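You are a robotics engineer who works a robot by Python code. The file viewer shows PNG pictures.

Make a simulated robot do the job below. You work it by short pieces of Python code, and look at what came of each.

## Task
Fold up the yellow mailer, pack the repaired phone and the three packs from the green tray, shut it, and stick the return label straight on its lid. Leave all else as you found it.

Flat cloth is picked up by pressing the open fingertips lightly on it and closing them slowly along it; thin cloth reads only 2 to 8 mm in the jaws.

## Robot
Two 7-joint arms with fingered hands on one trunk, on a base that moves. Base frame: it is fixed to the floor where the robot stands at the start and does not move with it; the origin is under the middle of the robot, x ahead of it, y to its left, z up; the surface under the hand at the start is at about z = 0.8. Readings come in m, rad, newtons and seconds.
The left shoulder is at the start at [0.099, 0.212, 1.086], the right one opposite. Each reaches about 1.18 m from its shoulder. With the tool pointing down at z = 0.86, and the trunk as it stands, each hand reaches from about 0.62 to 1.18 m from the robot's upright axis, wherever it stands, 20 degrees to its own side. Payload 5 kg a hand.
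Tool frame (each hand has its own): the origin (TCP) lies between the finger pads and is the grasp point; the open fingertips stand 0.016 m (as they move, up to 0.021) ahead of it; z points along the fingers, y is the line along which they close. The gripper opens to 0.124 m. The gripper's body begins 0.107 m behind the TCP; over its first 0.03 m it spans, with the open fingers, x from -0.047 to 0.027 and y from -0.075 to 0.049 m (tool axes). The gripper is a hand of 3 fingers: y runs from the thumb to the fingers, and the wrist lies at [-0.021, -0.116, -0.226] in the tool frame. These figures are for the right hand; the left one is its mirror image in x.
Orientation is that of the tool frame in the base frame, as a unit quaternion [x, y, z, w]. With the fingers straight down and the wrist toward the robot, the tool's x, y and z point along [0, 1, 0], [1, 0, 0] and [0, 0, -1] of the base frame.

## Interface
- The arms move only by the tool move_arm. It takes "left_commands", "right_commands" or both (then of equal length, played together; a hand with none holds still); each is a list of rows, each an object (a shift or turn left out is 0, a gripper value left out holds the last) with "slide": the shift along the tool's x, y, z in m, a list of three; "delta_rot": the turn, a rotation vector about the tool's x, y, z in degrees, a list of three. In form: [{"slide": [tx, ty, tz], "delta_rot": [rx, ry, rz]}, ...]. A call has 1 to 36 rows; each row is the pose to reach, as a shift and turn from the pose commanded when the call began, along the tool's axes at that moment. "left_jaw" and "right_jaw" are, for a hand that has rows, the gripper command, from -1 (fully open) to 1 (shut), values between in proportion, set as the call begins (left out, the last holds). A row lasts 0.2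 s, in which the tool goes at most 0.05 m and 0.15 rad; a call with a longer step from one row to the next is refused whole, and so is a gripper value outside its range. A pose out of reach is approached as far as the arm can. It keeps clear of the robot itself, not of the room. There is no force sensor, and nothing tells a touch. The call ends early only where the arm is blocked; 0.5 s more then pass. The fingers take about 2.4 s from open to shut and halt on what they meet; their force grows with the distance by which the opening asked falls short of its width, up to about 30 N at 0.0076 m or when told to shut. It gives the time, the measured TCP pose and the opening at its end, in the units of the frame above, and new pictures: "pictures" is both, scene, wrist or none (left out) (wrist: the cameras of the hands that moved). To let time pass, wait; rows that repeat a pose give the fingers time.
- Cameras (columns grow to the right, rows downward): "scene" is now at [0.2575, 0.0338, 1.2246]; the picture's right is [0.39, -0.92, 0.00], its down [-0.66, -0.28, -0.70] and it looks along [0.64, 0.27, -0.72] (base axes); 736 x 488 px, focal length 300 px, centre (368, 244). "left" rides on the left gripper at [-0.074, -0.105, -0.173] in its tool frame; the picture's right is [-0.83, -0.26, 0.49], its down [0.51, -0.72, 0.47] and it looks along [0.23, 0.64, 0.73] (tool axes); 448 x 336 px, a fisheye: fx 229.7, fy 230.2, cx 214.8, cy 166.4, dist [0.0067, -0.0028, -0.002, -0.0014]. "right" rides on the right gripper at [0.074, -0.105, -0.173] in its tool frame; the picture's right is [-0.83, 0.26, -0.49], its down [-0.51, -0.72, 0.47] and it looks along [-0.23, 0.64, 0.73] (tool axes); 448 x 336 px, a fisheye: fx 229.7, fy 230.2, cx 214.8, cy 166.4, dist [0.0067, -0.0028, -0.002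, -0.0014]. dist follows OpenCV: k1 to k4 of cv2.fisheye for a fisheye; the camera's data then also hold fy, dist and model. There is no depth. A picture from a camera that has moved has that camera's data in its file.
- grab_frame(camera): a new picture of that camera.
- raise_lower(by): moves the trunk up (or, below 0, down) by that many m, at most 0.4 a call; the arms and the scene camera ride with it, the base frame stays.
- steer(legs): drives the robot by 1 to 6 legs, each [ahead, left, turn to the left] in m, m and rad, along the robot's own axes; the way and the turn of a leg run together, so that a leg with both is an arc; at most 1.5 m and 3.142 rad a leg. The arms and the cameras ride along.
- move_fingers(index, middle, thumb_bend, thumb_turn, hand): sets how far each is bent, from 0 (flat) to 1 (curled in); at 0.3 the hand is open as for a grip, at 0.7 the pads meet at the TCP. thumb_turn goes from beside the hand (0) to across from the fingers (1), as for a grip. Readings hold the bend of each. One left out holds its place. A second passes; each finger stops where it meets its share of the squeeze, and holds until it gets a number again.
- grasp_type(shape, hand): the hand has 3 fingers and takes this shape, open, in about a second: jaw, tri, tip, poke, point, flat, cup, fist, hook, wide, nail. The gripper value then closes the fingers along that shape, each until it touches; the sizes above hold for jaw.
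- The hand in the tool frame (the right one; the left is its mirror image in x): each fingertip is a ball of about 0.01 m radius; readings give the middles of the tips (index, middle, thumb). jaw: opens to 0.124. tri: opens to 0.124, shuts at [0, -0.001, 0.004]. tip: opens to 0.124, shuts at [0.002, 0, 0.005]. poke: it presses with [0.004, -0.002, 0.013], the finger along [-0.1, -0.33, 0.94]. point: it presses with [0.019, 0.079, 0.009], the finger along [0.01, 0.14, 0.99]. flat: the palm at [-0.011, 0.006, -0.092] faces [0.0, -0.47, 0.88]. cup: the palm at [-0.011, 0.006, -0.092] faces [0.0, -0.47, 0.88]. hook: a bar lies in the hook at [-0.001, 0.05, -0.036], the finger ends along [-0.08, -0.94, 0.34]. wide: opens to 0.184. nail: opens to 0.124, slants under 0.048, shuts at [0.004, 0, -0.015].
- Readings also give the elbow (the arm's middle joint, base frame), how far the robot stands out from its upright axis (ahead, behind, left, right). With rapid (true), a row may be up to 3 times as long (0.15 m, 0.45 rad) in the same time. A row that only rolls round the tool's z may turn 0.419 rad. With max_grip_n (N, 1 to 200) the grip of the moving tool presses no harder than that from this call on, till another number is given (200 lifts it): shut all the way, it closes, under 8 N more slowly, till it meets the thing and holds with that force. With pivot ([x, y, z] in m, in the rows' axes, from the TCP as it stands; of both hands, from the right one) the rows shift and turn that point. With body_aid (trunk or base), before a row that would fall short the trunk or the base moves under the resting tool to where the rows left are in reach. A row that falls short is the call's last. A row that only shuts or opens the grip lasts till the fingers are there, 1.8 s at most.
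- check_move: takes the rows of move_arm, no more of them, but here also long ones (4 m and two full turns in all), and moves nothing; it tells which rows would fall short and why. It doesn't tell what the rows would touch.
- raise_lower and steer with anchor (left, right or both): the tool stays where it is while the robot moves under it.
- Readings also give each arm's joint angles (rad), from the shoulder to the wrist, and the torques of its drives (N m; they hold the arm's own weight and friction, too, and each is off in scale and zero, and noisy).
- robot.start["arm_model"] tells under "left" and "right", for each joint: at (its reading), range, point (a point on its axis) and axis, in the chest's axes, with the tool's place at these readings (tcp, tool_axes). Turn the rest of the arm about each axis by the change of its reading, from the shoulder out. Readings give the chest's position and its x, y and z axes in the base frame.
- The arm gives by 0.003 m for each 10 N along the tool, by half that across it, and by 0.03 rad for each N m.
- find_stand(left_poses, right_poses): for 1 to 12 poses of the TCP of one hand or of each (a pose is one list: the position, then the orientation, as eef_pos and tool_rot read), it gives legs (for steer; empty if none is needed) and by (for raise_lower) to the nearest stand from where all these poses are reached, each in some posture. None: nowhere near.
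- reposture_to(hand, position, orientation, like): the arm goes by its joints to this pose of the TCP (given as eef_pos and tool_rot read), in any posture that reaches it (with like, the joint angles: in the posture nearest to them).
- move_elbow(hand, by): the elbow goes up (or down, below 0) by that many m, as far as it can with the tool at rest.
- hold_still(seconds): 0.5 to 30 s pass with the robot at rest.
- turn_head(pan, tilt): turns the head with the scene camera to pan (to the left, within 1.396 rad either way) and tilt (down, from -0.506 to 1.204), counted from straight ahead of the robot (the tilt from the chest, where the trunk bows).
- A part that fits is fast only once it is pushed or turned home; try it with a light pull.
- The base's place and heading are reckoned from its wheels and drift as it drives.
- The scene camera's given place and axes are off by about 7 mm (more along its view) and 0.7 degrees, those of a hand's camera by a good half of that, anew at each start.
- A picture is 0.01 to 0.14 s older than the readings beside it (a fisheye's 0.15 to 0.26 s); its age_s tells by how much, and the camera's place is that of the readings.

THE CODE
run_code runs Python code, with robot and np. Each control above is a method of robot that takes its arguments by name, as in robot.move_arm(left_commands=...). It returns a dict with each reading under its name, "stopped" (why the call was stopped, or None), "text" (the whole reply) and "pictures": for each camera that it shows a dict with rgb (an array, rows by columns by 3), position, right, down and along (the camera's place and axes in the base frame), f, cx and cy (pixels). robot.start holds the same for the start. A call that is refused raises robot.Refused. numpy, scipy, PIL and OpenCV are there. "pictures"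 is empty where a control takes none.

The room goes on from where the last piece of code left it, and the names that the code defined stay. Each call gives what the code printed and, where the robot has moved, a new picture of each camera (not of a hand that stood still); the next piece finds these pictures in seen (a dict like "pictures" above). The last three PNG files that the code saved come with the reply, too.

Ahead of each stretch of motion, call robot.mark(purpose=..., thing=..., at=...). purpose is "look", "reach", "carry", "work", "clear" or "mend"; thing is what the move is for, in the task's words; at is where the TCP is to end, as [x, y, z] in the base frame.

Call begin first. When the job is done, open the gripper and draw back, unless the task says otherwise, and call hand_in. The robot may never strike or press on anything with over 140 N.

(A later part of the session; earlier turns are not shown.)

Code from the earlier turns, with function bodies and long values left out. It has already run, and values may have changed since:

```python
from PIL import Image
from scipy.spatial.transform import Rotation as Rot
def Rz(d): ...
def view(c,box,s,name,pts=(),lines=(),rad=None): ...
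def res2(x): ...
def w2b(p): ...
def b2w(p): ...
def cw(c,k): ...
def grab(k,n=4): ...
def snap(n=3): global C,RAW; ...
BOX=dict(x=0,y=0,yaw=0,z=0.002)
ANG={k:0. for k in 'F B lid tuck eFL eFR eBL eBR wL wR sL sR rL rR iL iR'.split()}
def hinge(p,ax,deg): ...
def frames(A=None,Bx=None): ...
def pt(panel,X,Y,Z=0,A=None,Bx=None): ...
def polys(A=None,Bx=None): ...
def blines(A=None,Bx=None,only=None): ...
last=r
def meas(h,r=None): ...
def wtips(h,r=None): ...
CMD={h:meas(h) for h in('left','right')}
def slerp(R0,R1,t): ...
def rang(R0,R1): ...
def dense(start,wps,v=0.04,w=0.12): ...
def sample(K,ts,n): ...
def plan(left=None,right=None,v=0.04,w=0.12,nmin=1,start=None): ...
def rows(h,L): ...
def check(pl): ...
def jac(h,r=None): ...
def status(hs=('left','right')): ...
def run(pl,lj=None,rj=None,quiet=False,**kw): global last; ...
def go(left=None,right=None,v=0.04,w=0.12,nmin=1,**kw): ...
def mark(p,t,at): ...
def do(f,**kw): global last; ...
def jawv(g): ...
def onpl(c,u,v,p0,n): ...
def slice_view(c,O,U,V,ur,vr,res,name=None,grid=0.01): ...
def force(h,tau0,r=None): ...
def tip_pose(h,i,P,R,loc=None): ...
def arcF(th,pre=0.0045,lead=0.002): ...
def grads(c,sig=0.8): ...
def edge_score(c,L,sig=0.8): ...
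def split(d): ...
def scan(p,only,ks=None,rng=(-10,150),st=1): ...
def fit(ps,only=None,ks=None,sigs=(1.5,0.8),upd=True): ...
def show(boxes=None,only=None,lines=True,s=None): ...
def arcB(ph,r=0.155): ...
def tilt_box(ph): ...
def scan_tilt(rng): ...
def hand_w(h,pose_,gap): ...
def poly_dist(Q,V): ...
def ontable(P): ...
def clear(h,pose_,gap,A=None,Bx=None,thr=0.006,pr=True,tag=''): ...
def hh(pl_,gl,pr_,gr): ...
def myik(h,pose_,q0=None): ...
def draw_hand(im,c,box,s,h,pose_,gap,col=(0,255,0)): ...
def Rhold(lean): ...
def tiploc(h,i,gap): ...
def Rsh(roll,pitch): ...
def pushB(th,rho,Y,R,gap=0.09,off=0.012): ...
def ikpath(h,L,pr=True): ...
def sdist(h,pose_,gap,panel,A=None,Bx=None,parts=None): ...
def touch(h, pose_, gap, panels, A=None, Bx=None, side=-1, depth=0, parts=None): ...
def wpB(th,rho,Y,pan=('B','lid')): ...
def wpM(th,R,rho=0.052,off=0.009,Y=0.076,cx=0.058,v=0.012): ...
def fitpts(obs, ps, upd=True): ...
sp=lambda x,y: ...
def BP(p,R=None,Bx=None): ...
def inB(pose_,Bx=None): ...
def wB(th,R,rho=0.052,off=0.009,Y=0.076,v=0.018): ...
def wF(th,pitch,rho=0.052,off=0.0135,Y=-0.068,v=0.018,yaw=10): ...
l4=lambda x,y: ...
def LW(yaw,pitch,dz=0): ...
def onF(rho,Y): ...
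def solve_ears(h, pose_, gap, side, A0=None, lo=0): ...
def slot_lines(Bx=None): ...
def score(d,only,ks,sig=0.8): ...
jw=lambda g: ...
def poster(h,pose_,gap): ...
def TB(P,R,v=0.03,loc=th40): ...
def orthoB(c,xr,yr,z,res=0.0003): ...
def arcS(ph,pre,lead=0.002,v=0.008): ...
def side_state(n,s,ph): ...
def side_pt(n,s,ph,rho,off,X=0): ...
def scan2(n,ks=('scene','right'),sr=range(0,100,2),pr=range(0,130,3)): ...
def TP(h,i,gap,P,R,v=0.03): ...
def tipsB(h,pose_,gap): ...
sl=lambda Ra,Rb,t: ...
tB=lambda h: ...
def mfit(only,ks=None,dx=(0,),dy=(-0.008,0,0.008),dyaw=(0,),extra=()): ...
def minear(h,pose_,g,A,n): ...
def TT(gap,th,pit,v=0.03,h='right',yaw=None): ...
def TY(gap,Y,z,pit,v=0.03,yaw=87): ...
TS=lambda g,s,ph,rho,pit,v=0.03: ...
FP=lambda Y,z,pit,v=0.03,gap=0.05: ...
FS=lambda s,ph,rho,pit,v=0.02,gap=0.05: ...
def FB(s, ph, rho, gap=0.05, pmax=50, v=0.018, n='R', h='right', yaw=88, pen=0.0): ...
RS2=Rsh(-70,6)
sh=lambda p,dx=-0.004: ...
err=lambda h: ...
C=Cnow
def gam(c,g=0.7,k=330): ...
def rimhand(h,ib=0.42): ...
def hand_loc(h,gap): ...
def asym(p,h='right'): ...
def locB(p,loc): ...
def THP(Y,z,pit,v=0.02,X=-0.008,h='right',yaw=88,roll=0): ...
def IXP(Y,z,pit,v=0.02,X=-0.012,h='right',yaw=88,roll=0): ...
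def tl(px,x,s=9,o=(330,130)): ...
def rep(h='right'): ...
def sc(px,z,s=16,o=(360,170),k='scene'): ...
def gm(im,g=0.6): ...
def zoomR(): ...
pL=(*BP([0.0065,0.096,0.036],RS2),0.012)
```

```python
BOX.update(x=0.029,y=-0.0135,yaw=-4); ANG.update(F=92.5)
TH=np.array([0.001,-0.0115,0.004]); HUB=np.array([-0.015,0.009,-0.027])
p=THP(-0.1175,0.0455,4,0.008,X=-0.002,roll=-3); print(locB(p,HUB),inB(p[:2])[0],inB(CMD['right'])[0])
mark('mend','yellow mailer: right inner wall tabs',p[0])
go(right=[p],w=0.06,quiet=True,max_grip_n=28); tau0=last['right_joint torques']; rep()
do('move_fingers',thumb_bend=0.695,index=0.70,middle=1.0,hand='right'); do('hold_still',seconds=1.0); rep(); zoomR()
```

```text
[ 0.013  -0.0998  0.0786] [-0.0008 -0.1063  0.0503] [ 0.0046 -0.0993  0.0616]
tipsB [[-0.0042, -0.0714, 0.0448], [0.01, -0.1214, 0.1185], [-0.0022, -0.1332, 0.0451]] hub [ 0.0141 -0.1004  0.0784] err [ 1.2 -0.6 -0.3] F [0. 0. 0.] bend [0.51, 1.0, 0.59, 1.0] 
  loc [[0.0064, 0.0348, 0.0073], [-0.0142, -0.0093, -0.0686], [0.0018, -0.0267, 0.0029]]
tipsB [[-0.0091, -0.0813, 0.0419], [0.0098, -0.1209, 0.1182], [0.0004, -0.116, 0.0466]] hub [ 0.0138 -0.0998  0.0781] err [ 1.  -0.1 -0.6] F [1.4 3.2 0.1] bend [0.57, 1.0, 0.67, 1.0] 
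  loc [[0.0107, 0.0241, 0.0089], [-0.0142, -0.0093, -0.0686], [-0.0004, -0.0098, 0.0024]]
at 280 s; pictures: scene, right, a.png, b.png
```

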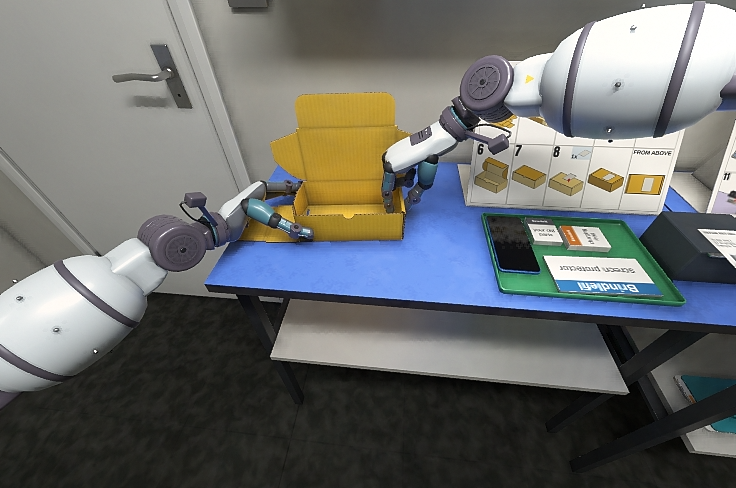

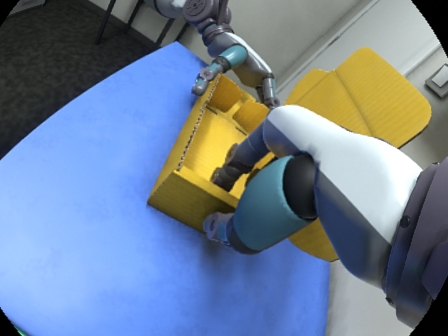

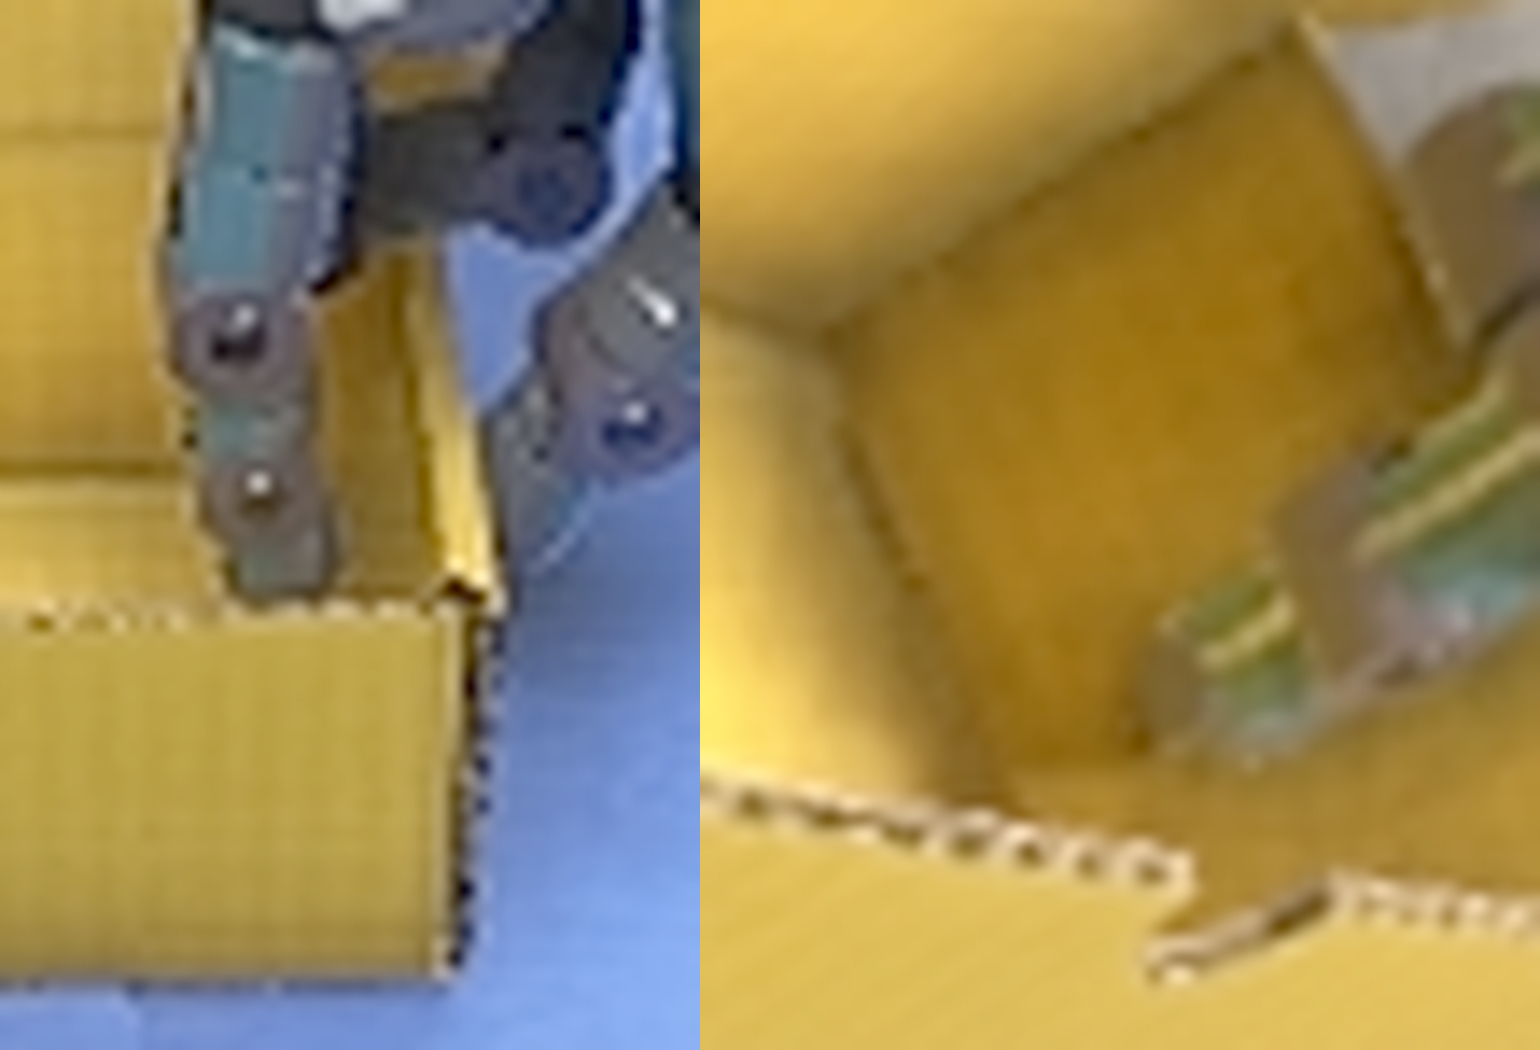

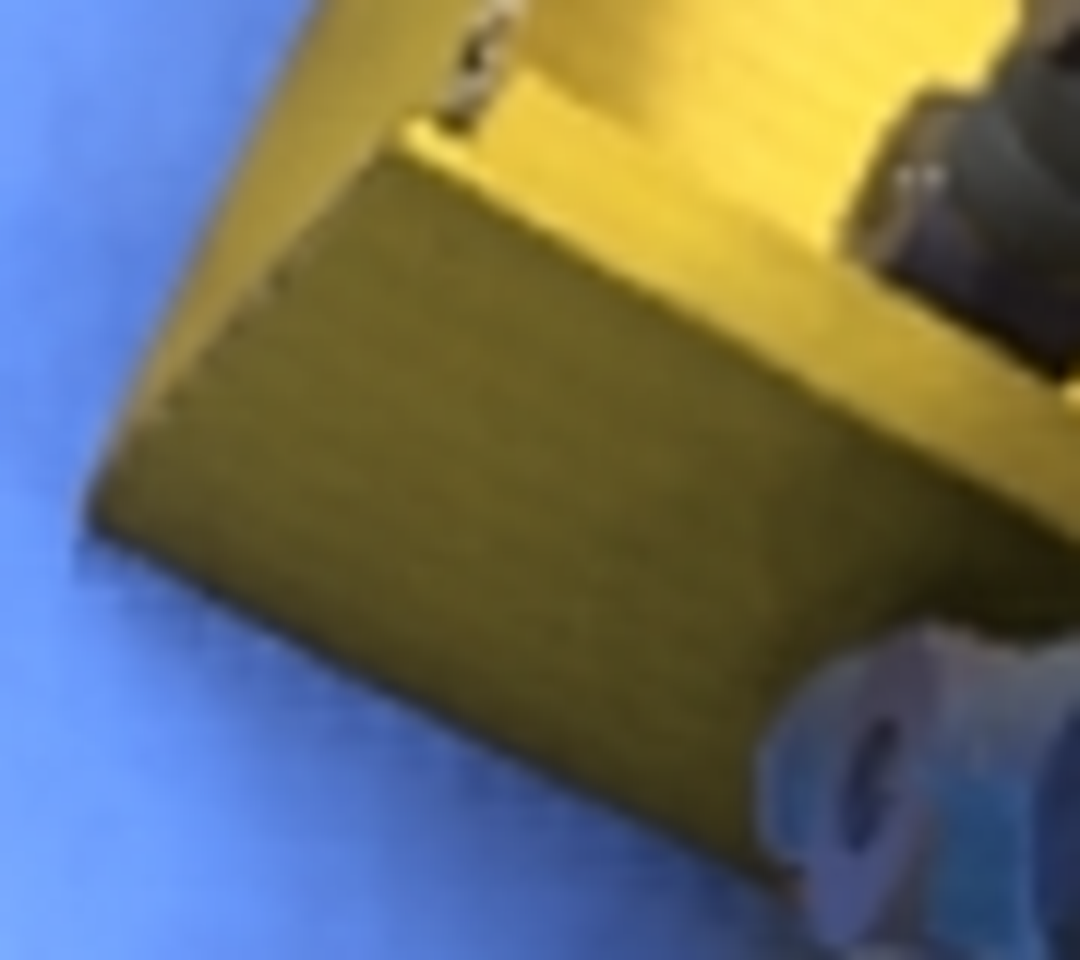

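```python
HUB=np.array([-0.015,0.009,-0.033])
Pc,Rc=CMD['right']
go(right=[(Pc+[0,0,-0.018],Rc,0.004)],quiet=True); do('hold_still',seconds=0.5); rep(); zoomR()
```

```text
tipsB [[-0.0112, -0.0843, 0.0308], [0.0079, -0.1222, 0.1065], [0.001, -0.1187, 0.035]] hub [ 0.0129 -0.1007  0.0733] err [ 0.7 -0.2  6.5] F [  1.6   3.2 -14.4] bend [0.59, 0.99, 0.67, 1.0] 
  loc [[0.0125, 0.0211, 0.0089], [-0.0131, -0.01, -0.068], [-0.0013, -0.0124, 0.0029]]
at 282 s; pictures: scene, right, a.png, b.png
```

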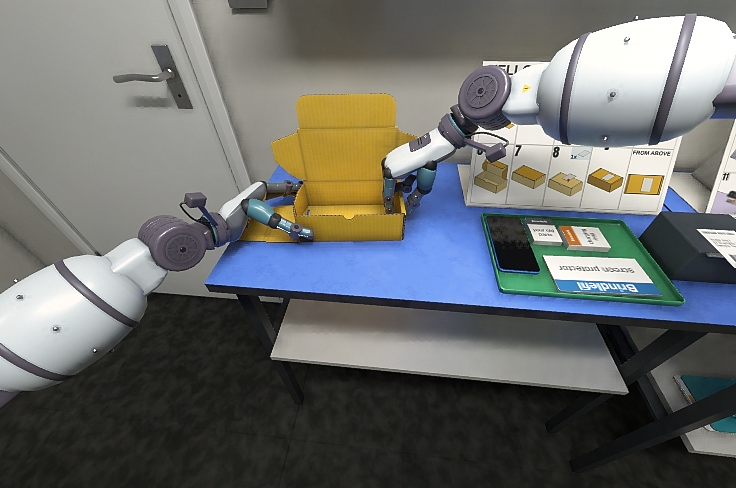

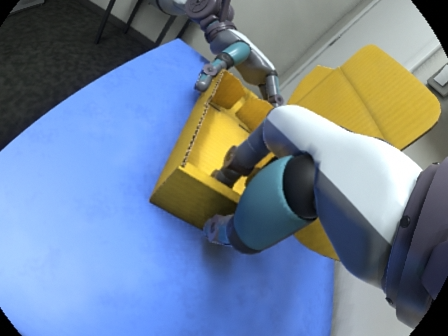

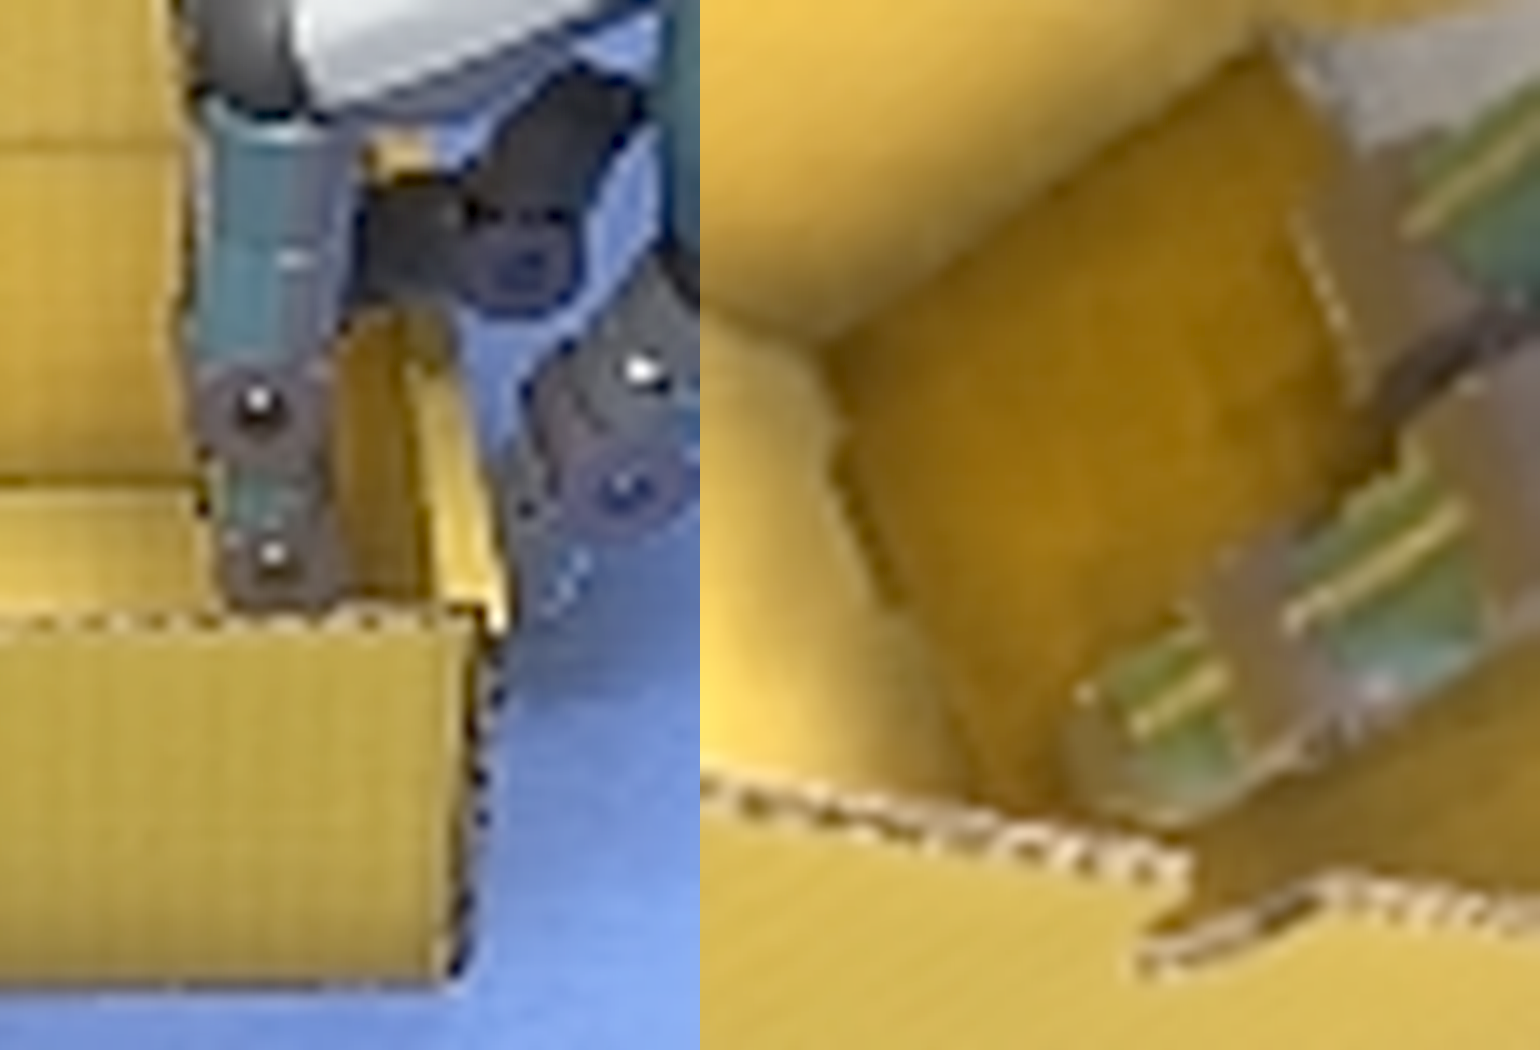

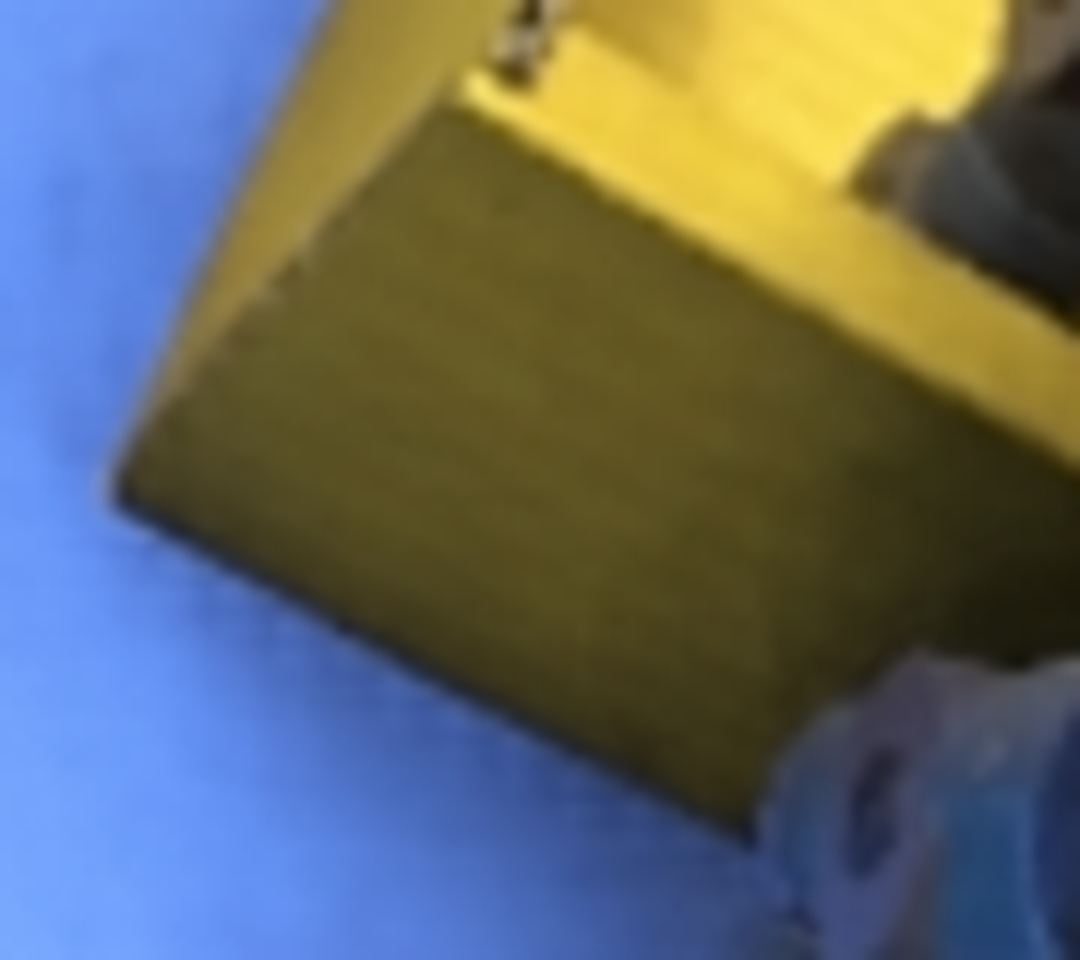

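```python
snap(6)
print(fit(['x','y','yaw'],['base','B','lid','wL'],sigs=(0.8,),upd=False), fit(['x','y','yaw'],['base','B','lid','wL'],ks=['left'],sigs=(0.8,),upd=False), fit(['x','y','yaw'],['base','B','lid','wL'],ks=['scene'],sigs=(0.8,),upd=False))
toB=lambda Q:((np.asarray(Q)-[BOX['x'],BOX['y'],0])@Rz(BOX['yaw'])).round(4)
for nm,px in [('corner',(825,345)),('patch far L',(833,450)),('patch far R',(855,440)),('patch near L',(885,605)),('patch near R',(910,595)),('bottom',(945,720)),('bottom',(980,800))]:
    print(nm,toB(sc(px,0.003,14,(225,200),'left')))
print('top',toB(sc((1275,55),0.0705,14,(225,200),'left')),toB(sc((1345,165),0.0705,14,(225,200),'left')))
print('scene: outer bottom',toB(sc((465,975),0.0,14,(370,170))),'rim outer',toB(sc((505,610),0.0705,14,(370,170))),'rim inner',toB(sc((440,598),0.0705,14,(370,170))),toB(sc((412,370),0.0705,14,(370,170))))
P,R=meas('right')
for nm,px,x in [('ixPIP',(260,410),0.022),('ixDIP',(272,560),0.021)]:
    q=tl(px,x,14,(370,170)); print(nm,q,locB((P,R),q))
ANG.update(sR=90,rR=88,iR=92)
L=blines(only=['base','F','iR'])+slot_lines()
a=view(C['left'],(270,195,325,265),16,None); b=view(C['left'],(270,195,325,265),16,None,lines=L); Image.fromarray(gm(np.hstack([a,b]))).save('a.png')
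```

```text
{'x': 0.0283, 'y': -0.0136, 'yaw': -3.8477} {'x': 0.0281, 'y': -0.0095, 'yaw': -3.7075} {'x': 0.0256, 'y': -0.0113, 'yaw': -3.801}
corner [ 0.0634 -0.1004  0.003 ]
patch far L [ 0.0455 -0.0913  0.003 ]
patch far R [ 0.0483 -0.0979  0.003 ]
patch near L [ 0.023  -0.0886  0.003 ]
patch near R [ 0.0256 -0.0954  0.003 ]
bottom [ 0.008  -0.0917  0.003 ]
bottom [-0.0025 -0.0924  0.003 ]
top [ 0.0568 -0.1013  0.0705] [ 0.0413 -0.1044  0.0705]
scene: outer bottom [-0.0579 -0.1082  0.    ] rim outer [-0.0586 -0.1089  0.0705] rim inner [-0.0558 -0.1001  0.0705] [-0.0025 -0.1007  0.0705]
ixPIP [ 0.022   0.0319 -0.0397] [-0.0236 -0.0768  0.0793]
ixDIP [ 0.021   0.0268 -0.0105] [-0.0208 -0.0797  0.05  ]
at 282 s; pictures: a.png
```

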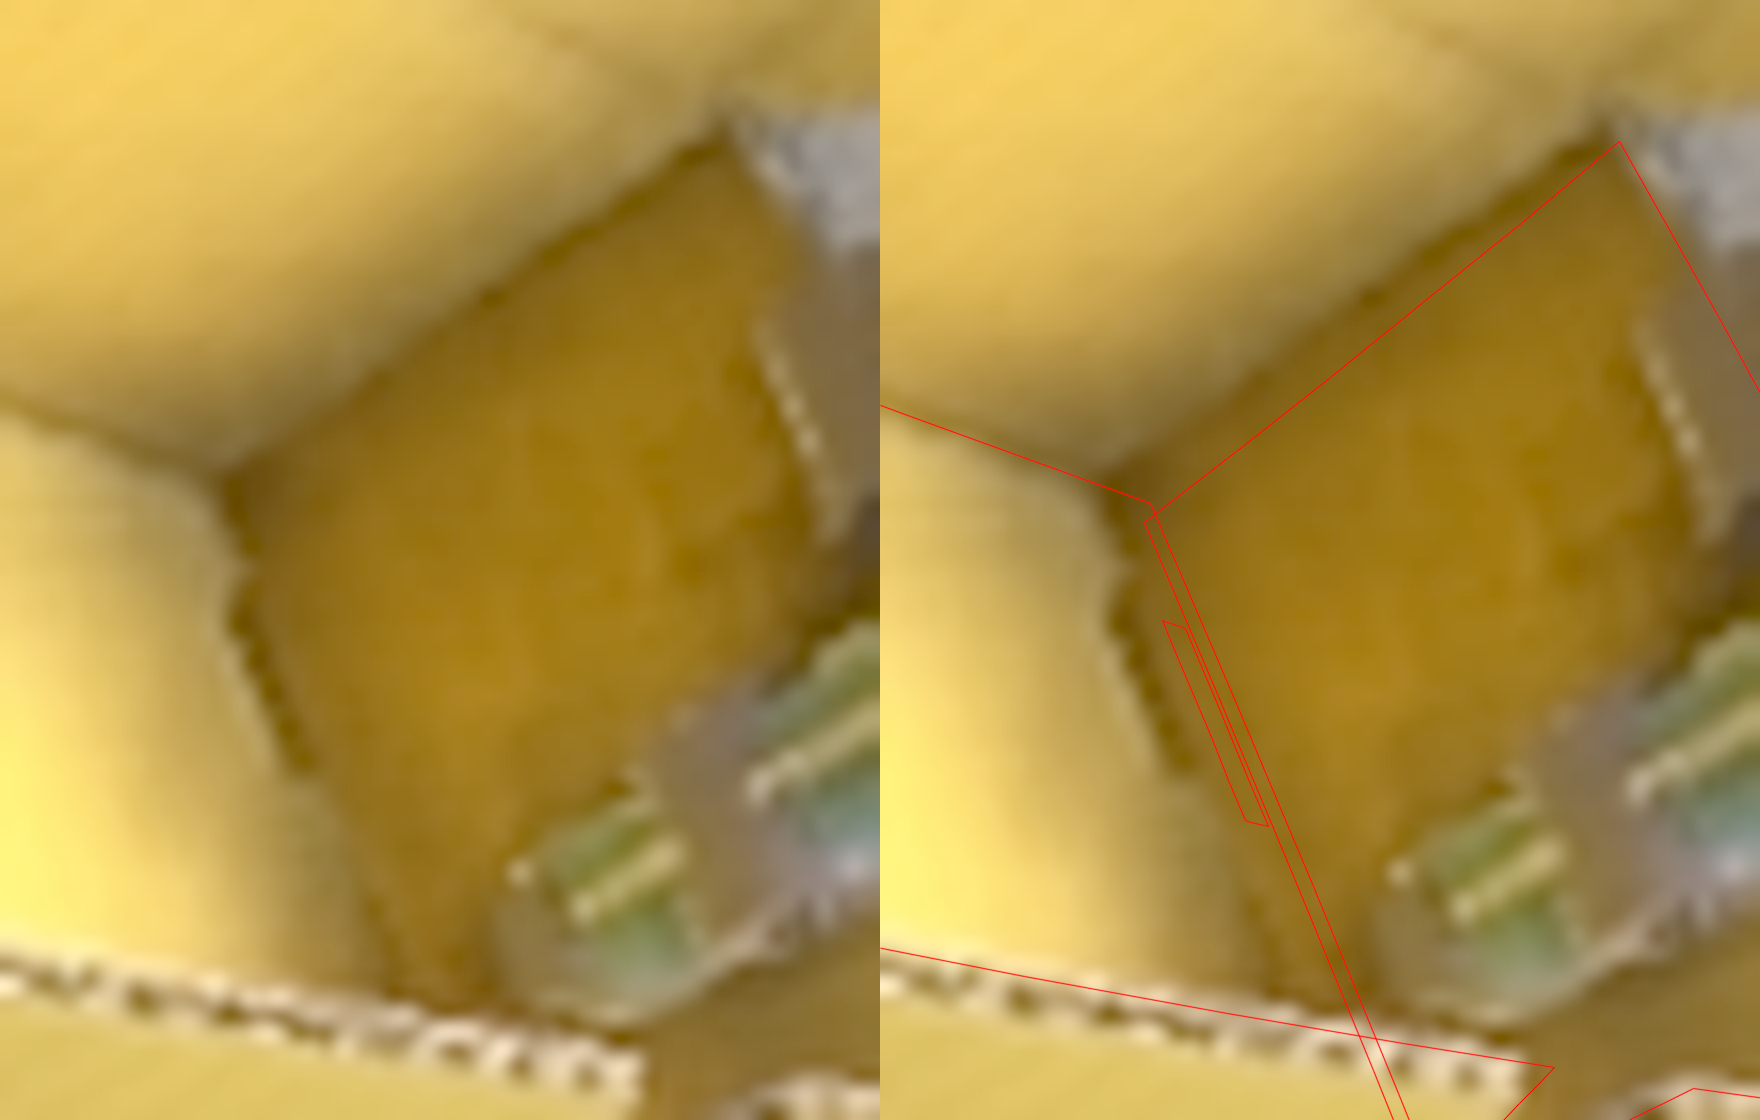

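```python
def zoomR():
    snap(4); a=view(C['scene'],(370,170,420,245),14,None); b=view(C['left'],(270,190,330,265),14,None); Image.fromarray(gm(np.hstack([a,b]),0.7)).save('a.png')
do('move_fingers',thumb_bend=0.735,hand='right'); rep(); zoomR()
```

```text
tipsB [[-0.0111, -0.0853, 0.0327], [0.0081, -0.1213, 0.1064], [0.0012, -0.117, 0.0362]] hub [ 0.0129 -0.1014  0.0744] err [ 0.7 -1.1  7.6] F [  1.9   6.2 -14.6] bend [0.59, 0.98, 0.71, 1.0] 
  loc [[0.0123, 0.0211, 0.008], [-0.0131, -0.0087, -0.0666], [-0.0014, -0.0099, 0.0031]]
at 283 s; pictures: scene, a.png
```

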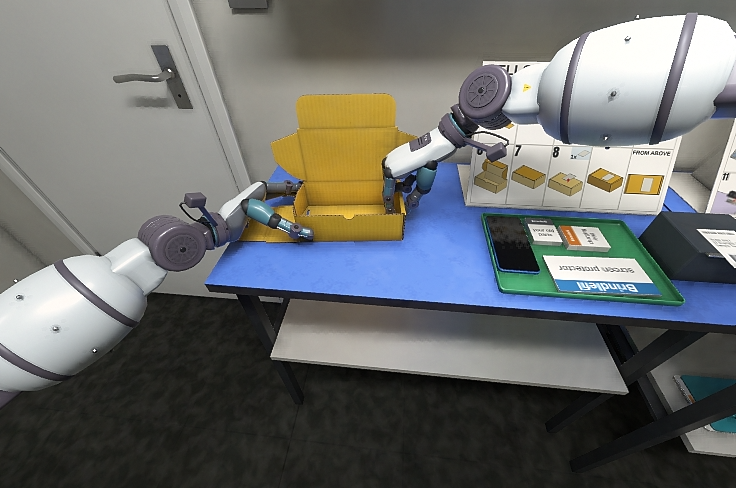

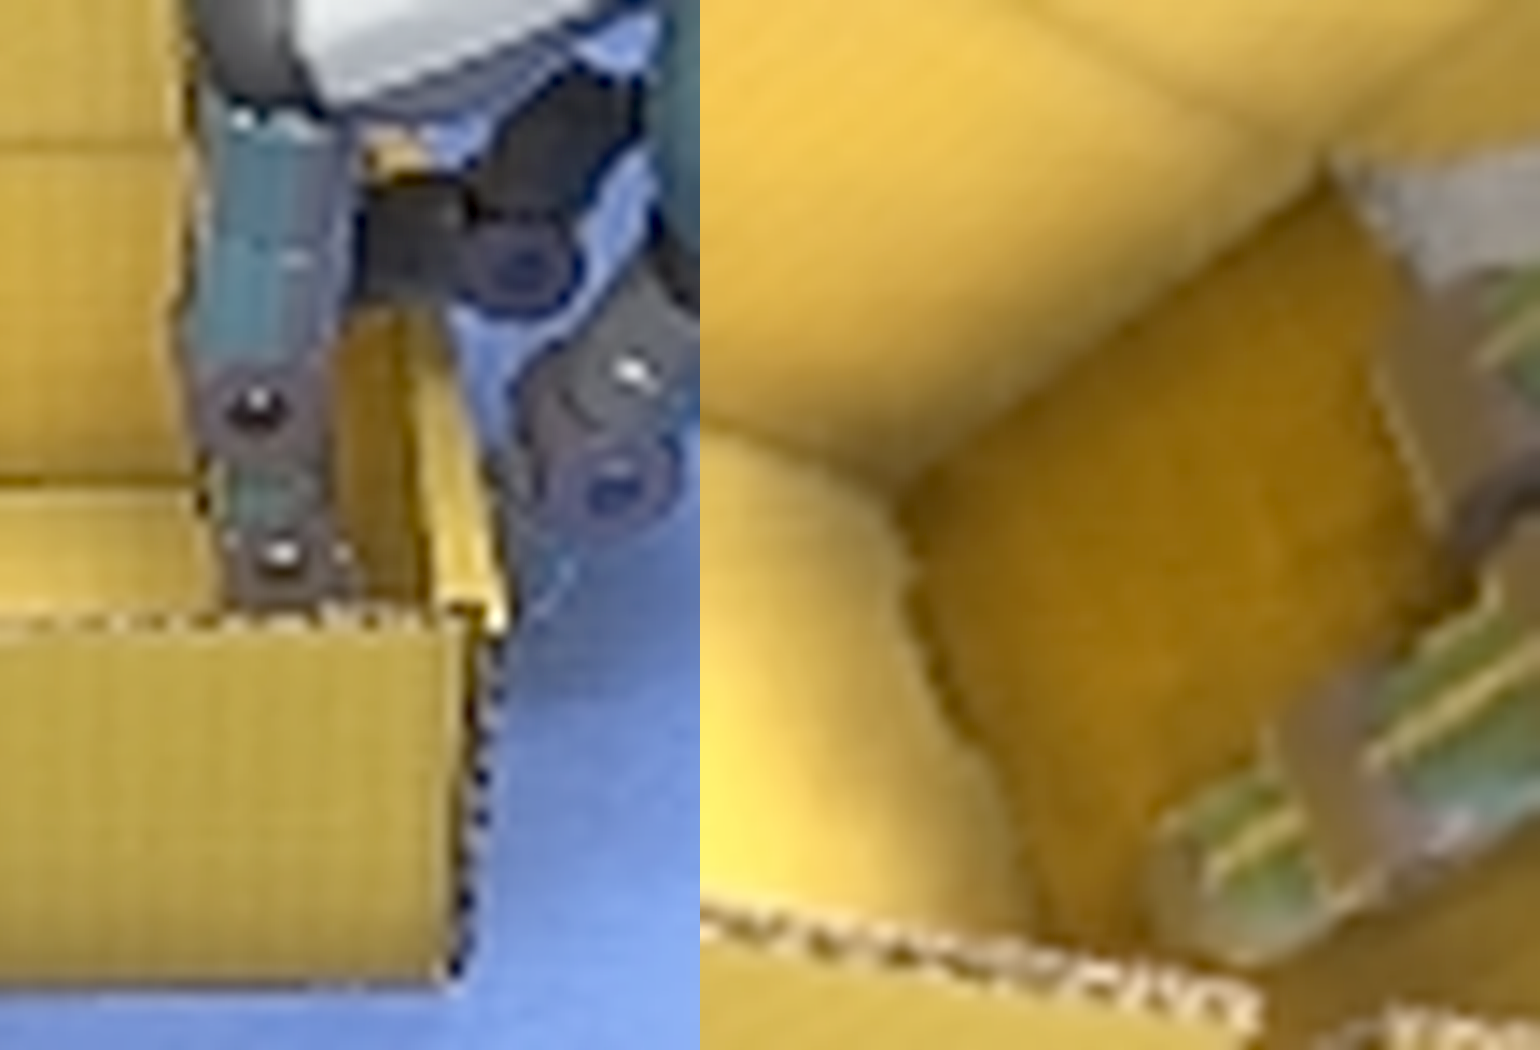

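```python
do('move_fingers',thumb_bend=0.765,hand='right'); rep(); zoomR()
```

```text
tipsB [[-0.0108, -0.0858, 0.0324], [0.0081, -0.1217, 0.1062], [0.0002, -0.1157, 0.0367]] hub [ 0.0131 -0.1018  0.0742] err [ 0.9 -1.6  7.4] F [  1.7   7.  -13.7] bend [0.59, 0.98, 0.72, 1.0] 
  loc [[0.0123, 0.0211, 0.008], [-0.0131, -0.0087, -0.0666], [-0.0001, -0.008, 0.0024]]
at 284 s; pictures: scene, a.png
```

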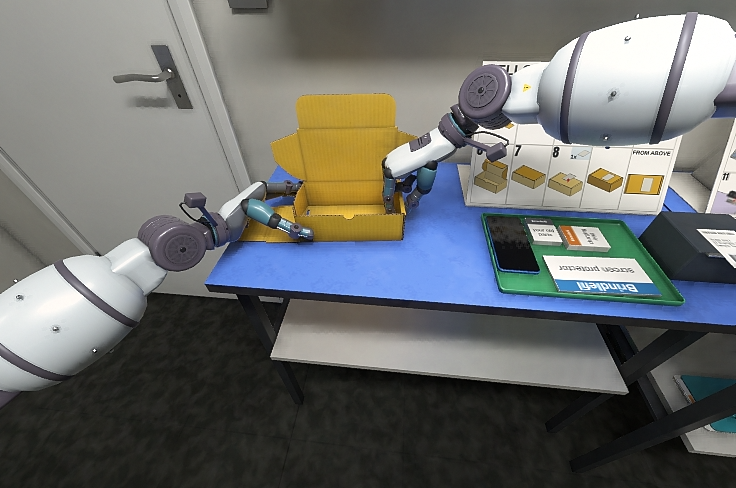

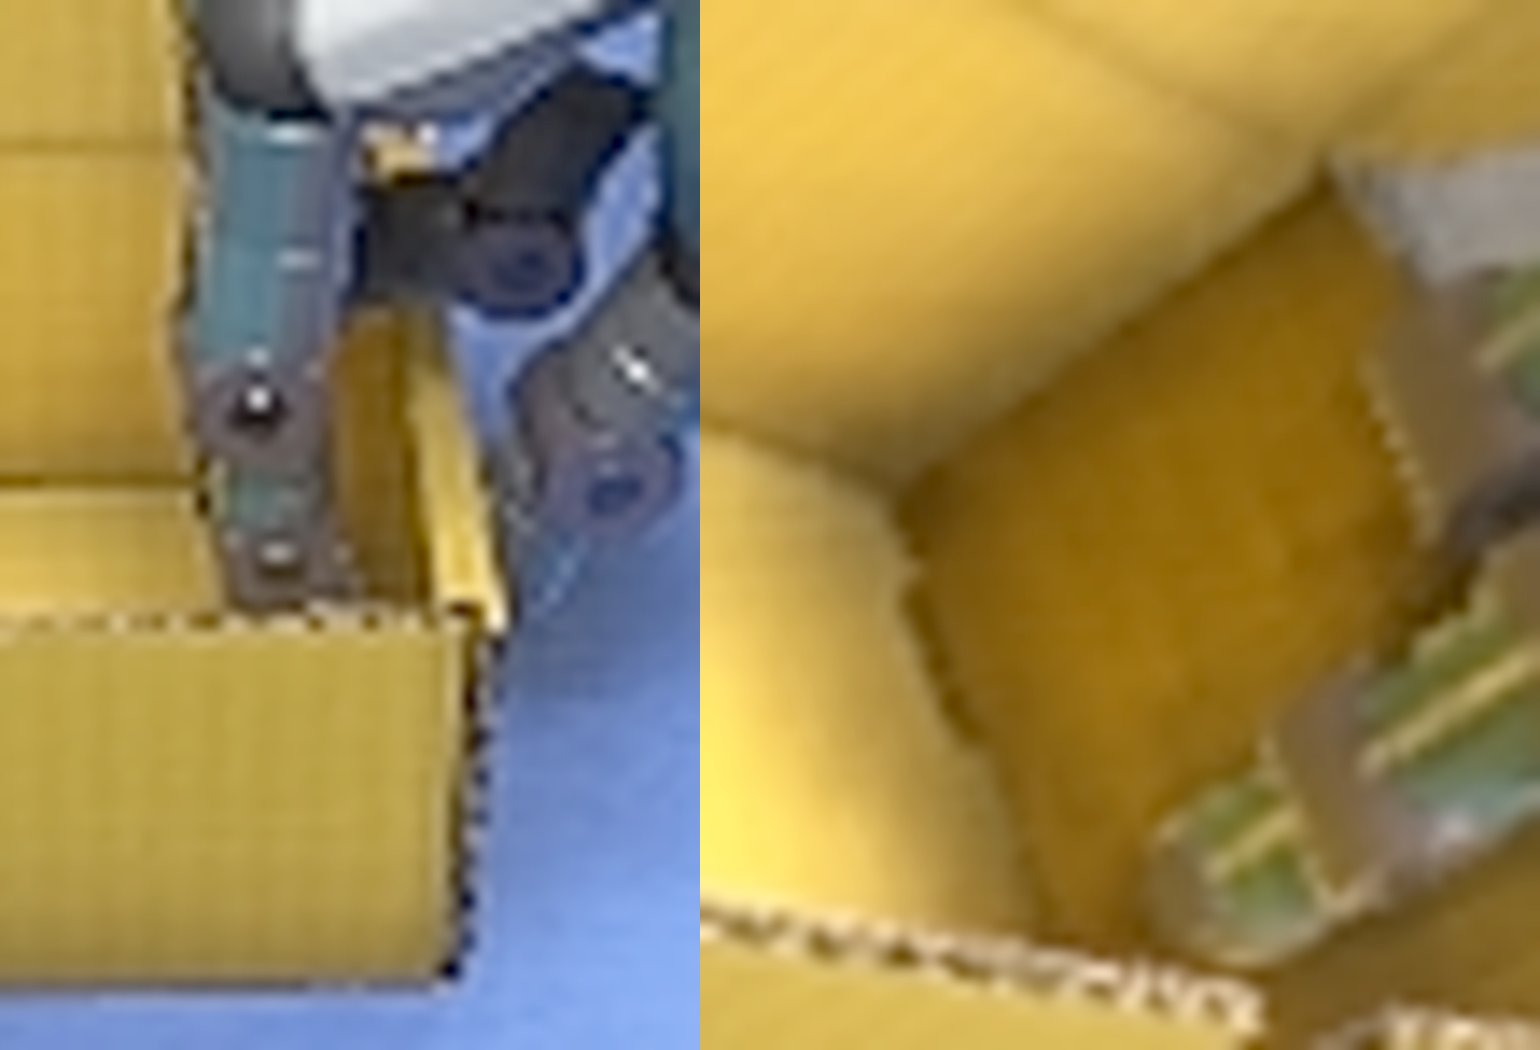

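```python
Pc,Rc=CMD['right']
go(right=[(Pc+[0,0.001,0.0045],Rc,0.0015)],quiet=True); do('hold_still',seconds=0.5); rep(); zoomR()
```

```text
tipsB [[-0.0109, -0.0851, 0.0327], [0.0081, -0.1208, 0.1066], [-0.0008, -0.1151, 0.0373]] hub [ 0.013  -0.101   0.0745] err [ 0.8 -1.9  3.2] F [ 0.4  8.5 -6.2] bend [0.59, 0.98, 0.72, 1.0] 
  loc [[0.0123, 0.0211, 0.008], [-0.0131, -0.0087, -0.0666], [0.0007, -0.0081, 0.0021]]
at 285 s; pictures: scene, a.png
```

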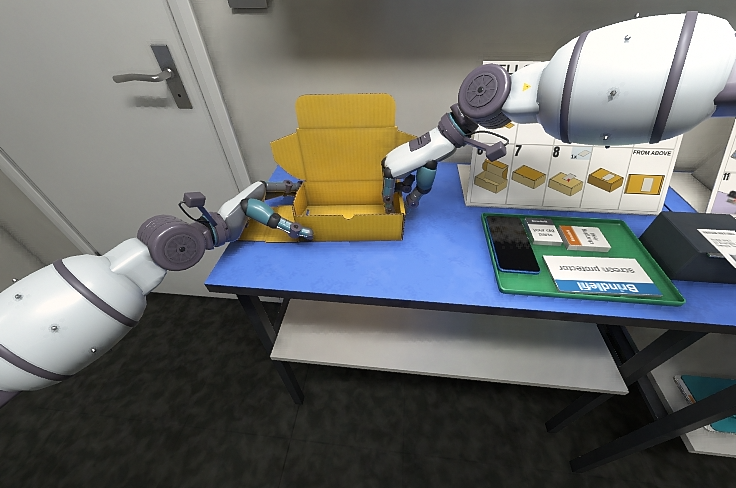

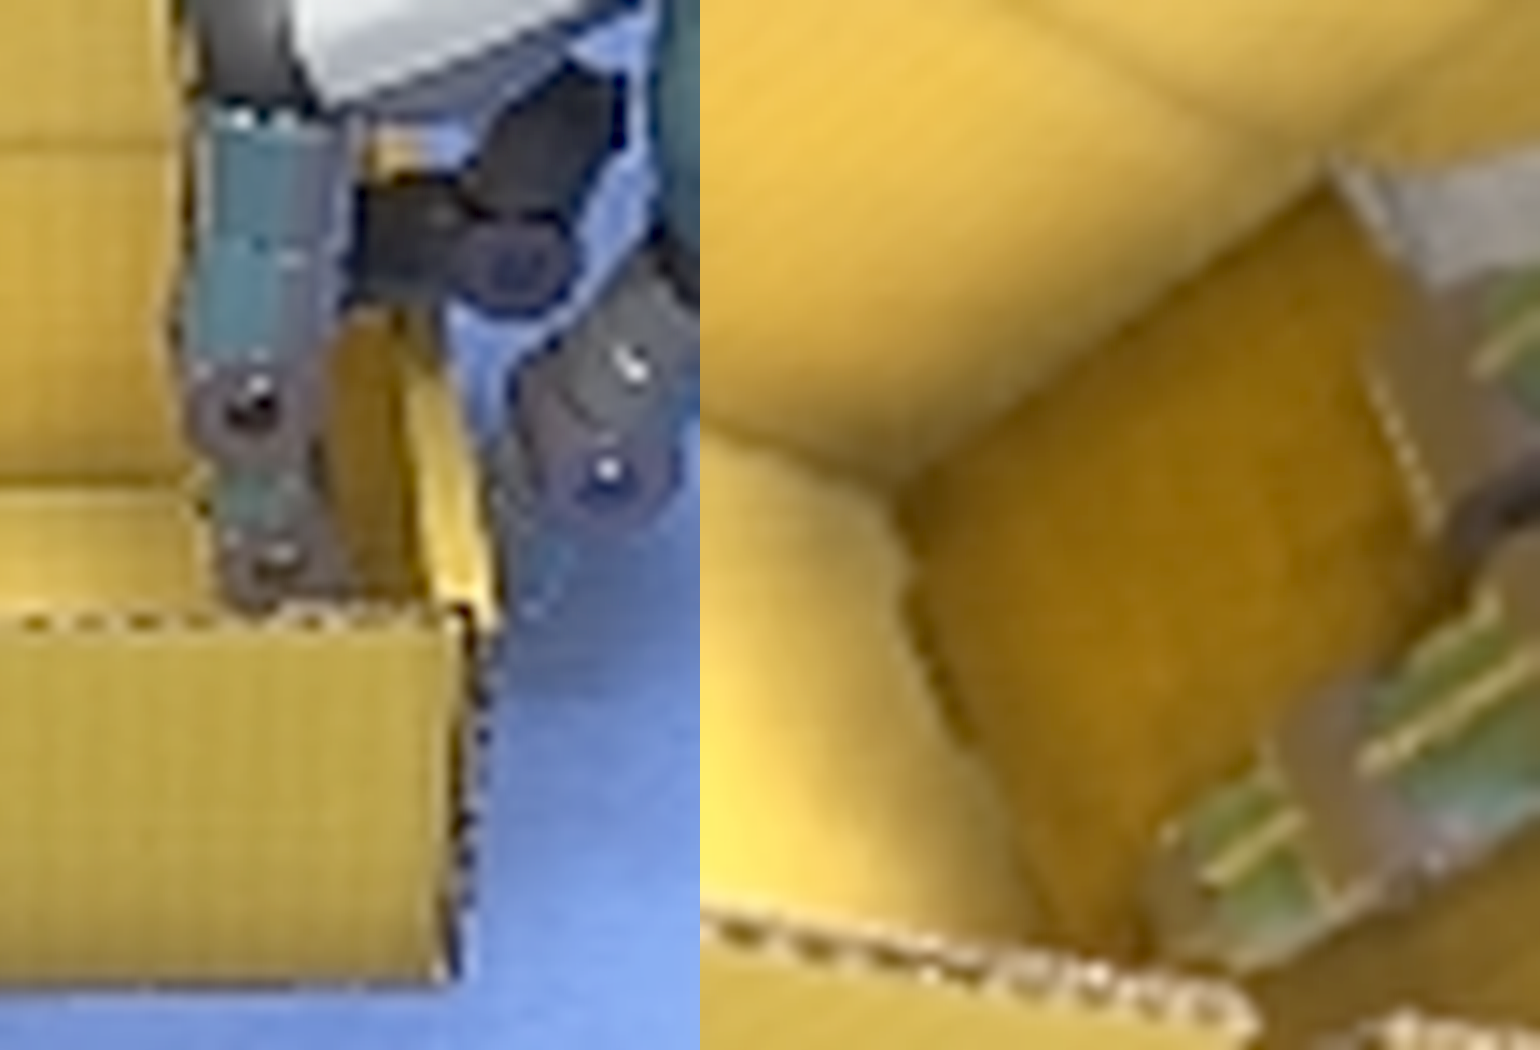

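```python
Pc,Rc=CMD['right']
go(right=[(Pc+[0,-0.005,0.0],Rc,0.0015)],quiet=True); do('hold_still',seconds=0.5); rep(); zoomR()
```

```text
tipsB [[-0.0107, -0.0873, 0.032], [0.0101, -0.1235, 0.1061], [0.0002, -0.1167, 0.0371]] hub [ 0.0145 -0.1046  0.0743] err [ 1.9 -0.6  3.1] F [-1.1  2.3 -6.4] bend [0.58, 0.98, 0.72, 1.0] 
  loc [[0.0134, 0.0225, 0.0087], [-0.0133, -0.0077, -0.0662], [0.0011, -0.0061, 0.0023]]
at 287 s; pictures: scene, a.png
```

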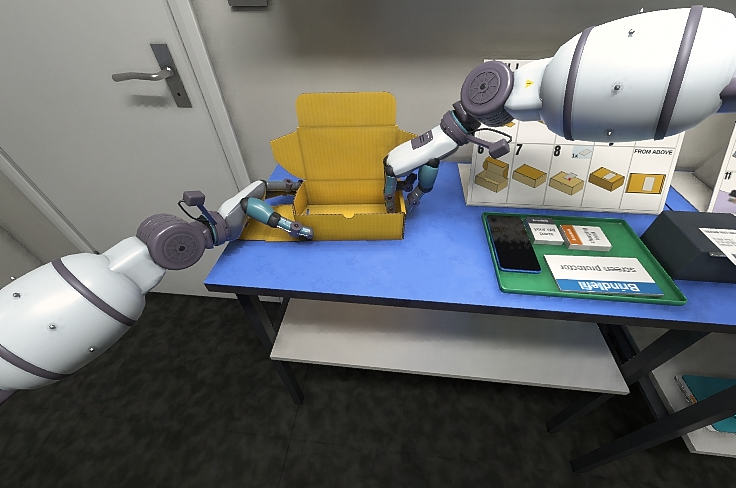

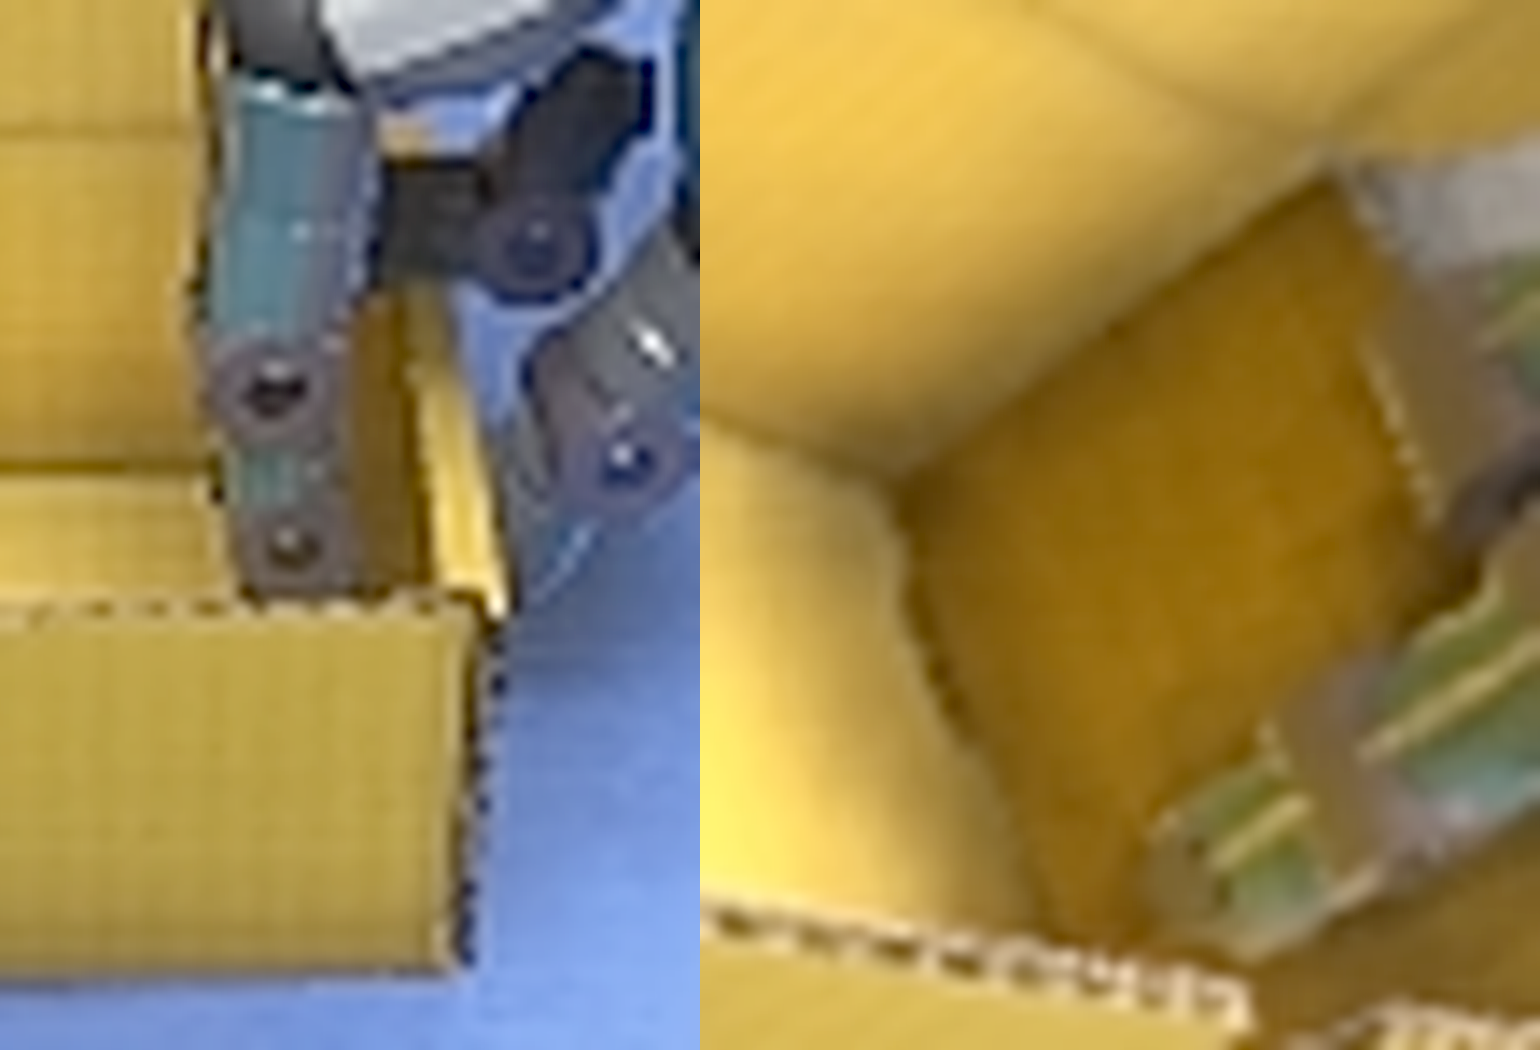

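```python
def tilt(h,deg,loc,dP=(0,0,0),w=0.012):
    Pc,Rc=CMD[h]; piv=Pc+Rc@loc; ax=Rz(BOX['yaw'])@np.array([1.,0,0])*(1 if h=='right' else -1)
    Rn=Rot.from_rotvec(ax*np.radians(deg)).as_matrix()@Rc
    return go(**{h:[(piv+dP-Rn@loc,Rn,0.002)]},w=w,quiet=True)
tilt('right',3,np.array([0.001,-0.006,0.0023])); do('hold_still',seconds=0.5); rep(); zoomR()
```

```text
tipsB [[-0.0104, -0.0856, 0.0342], [0.0096, -0.1253, 0.1051], [0.0006, -0.1152, 0.0378]] hub [ 0.0148 -0.105   0.0756] err [2.3 0.9 3.8] F [-1.2  3.5 -4.3] bend [0.58, 0.97, 0.72, 1.0] 
  loc [[0.0134, 0.0225, 0.0087], [-0.0124, -0.0078, -0.065], [0.0011, -0.0061, 0.0023]]
at 289 s; pictures: scene, a.png
```

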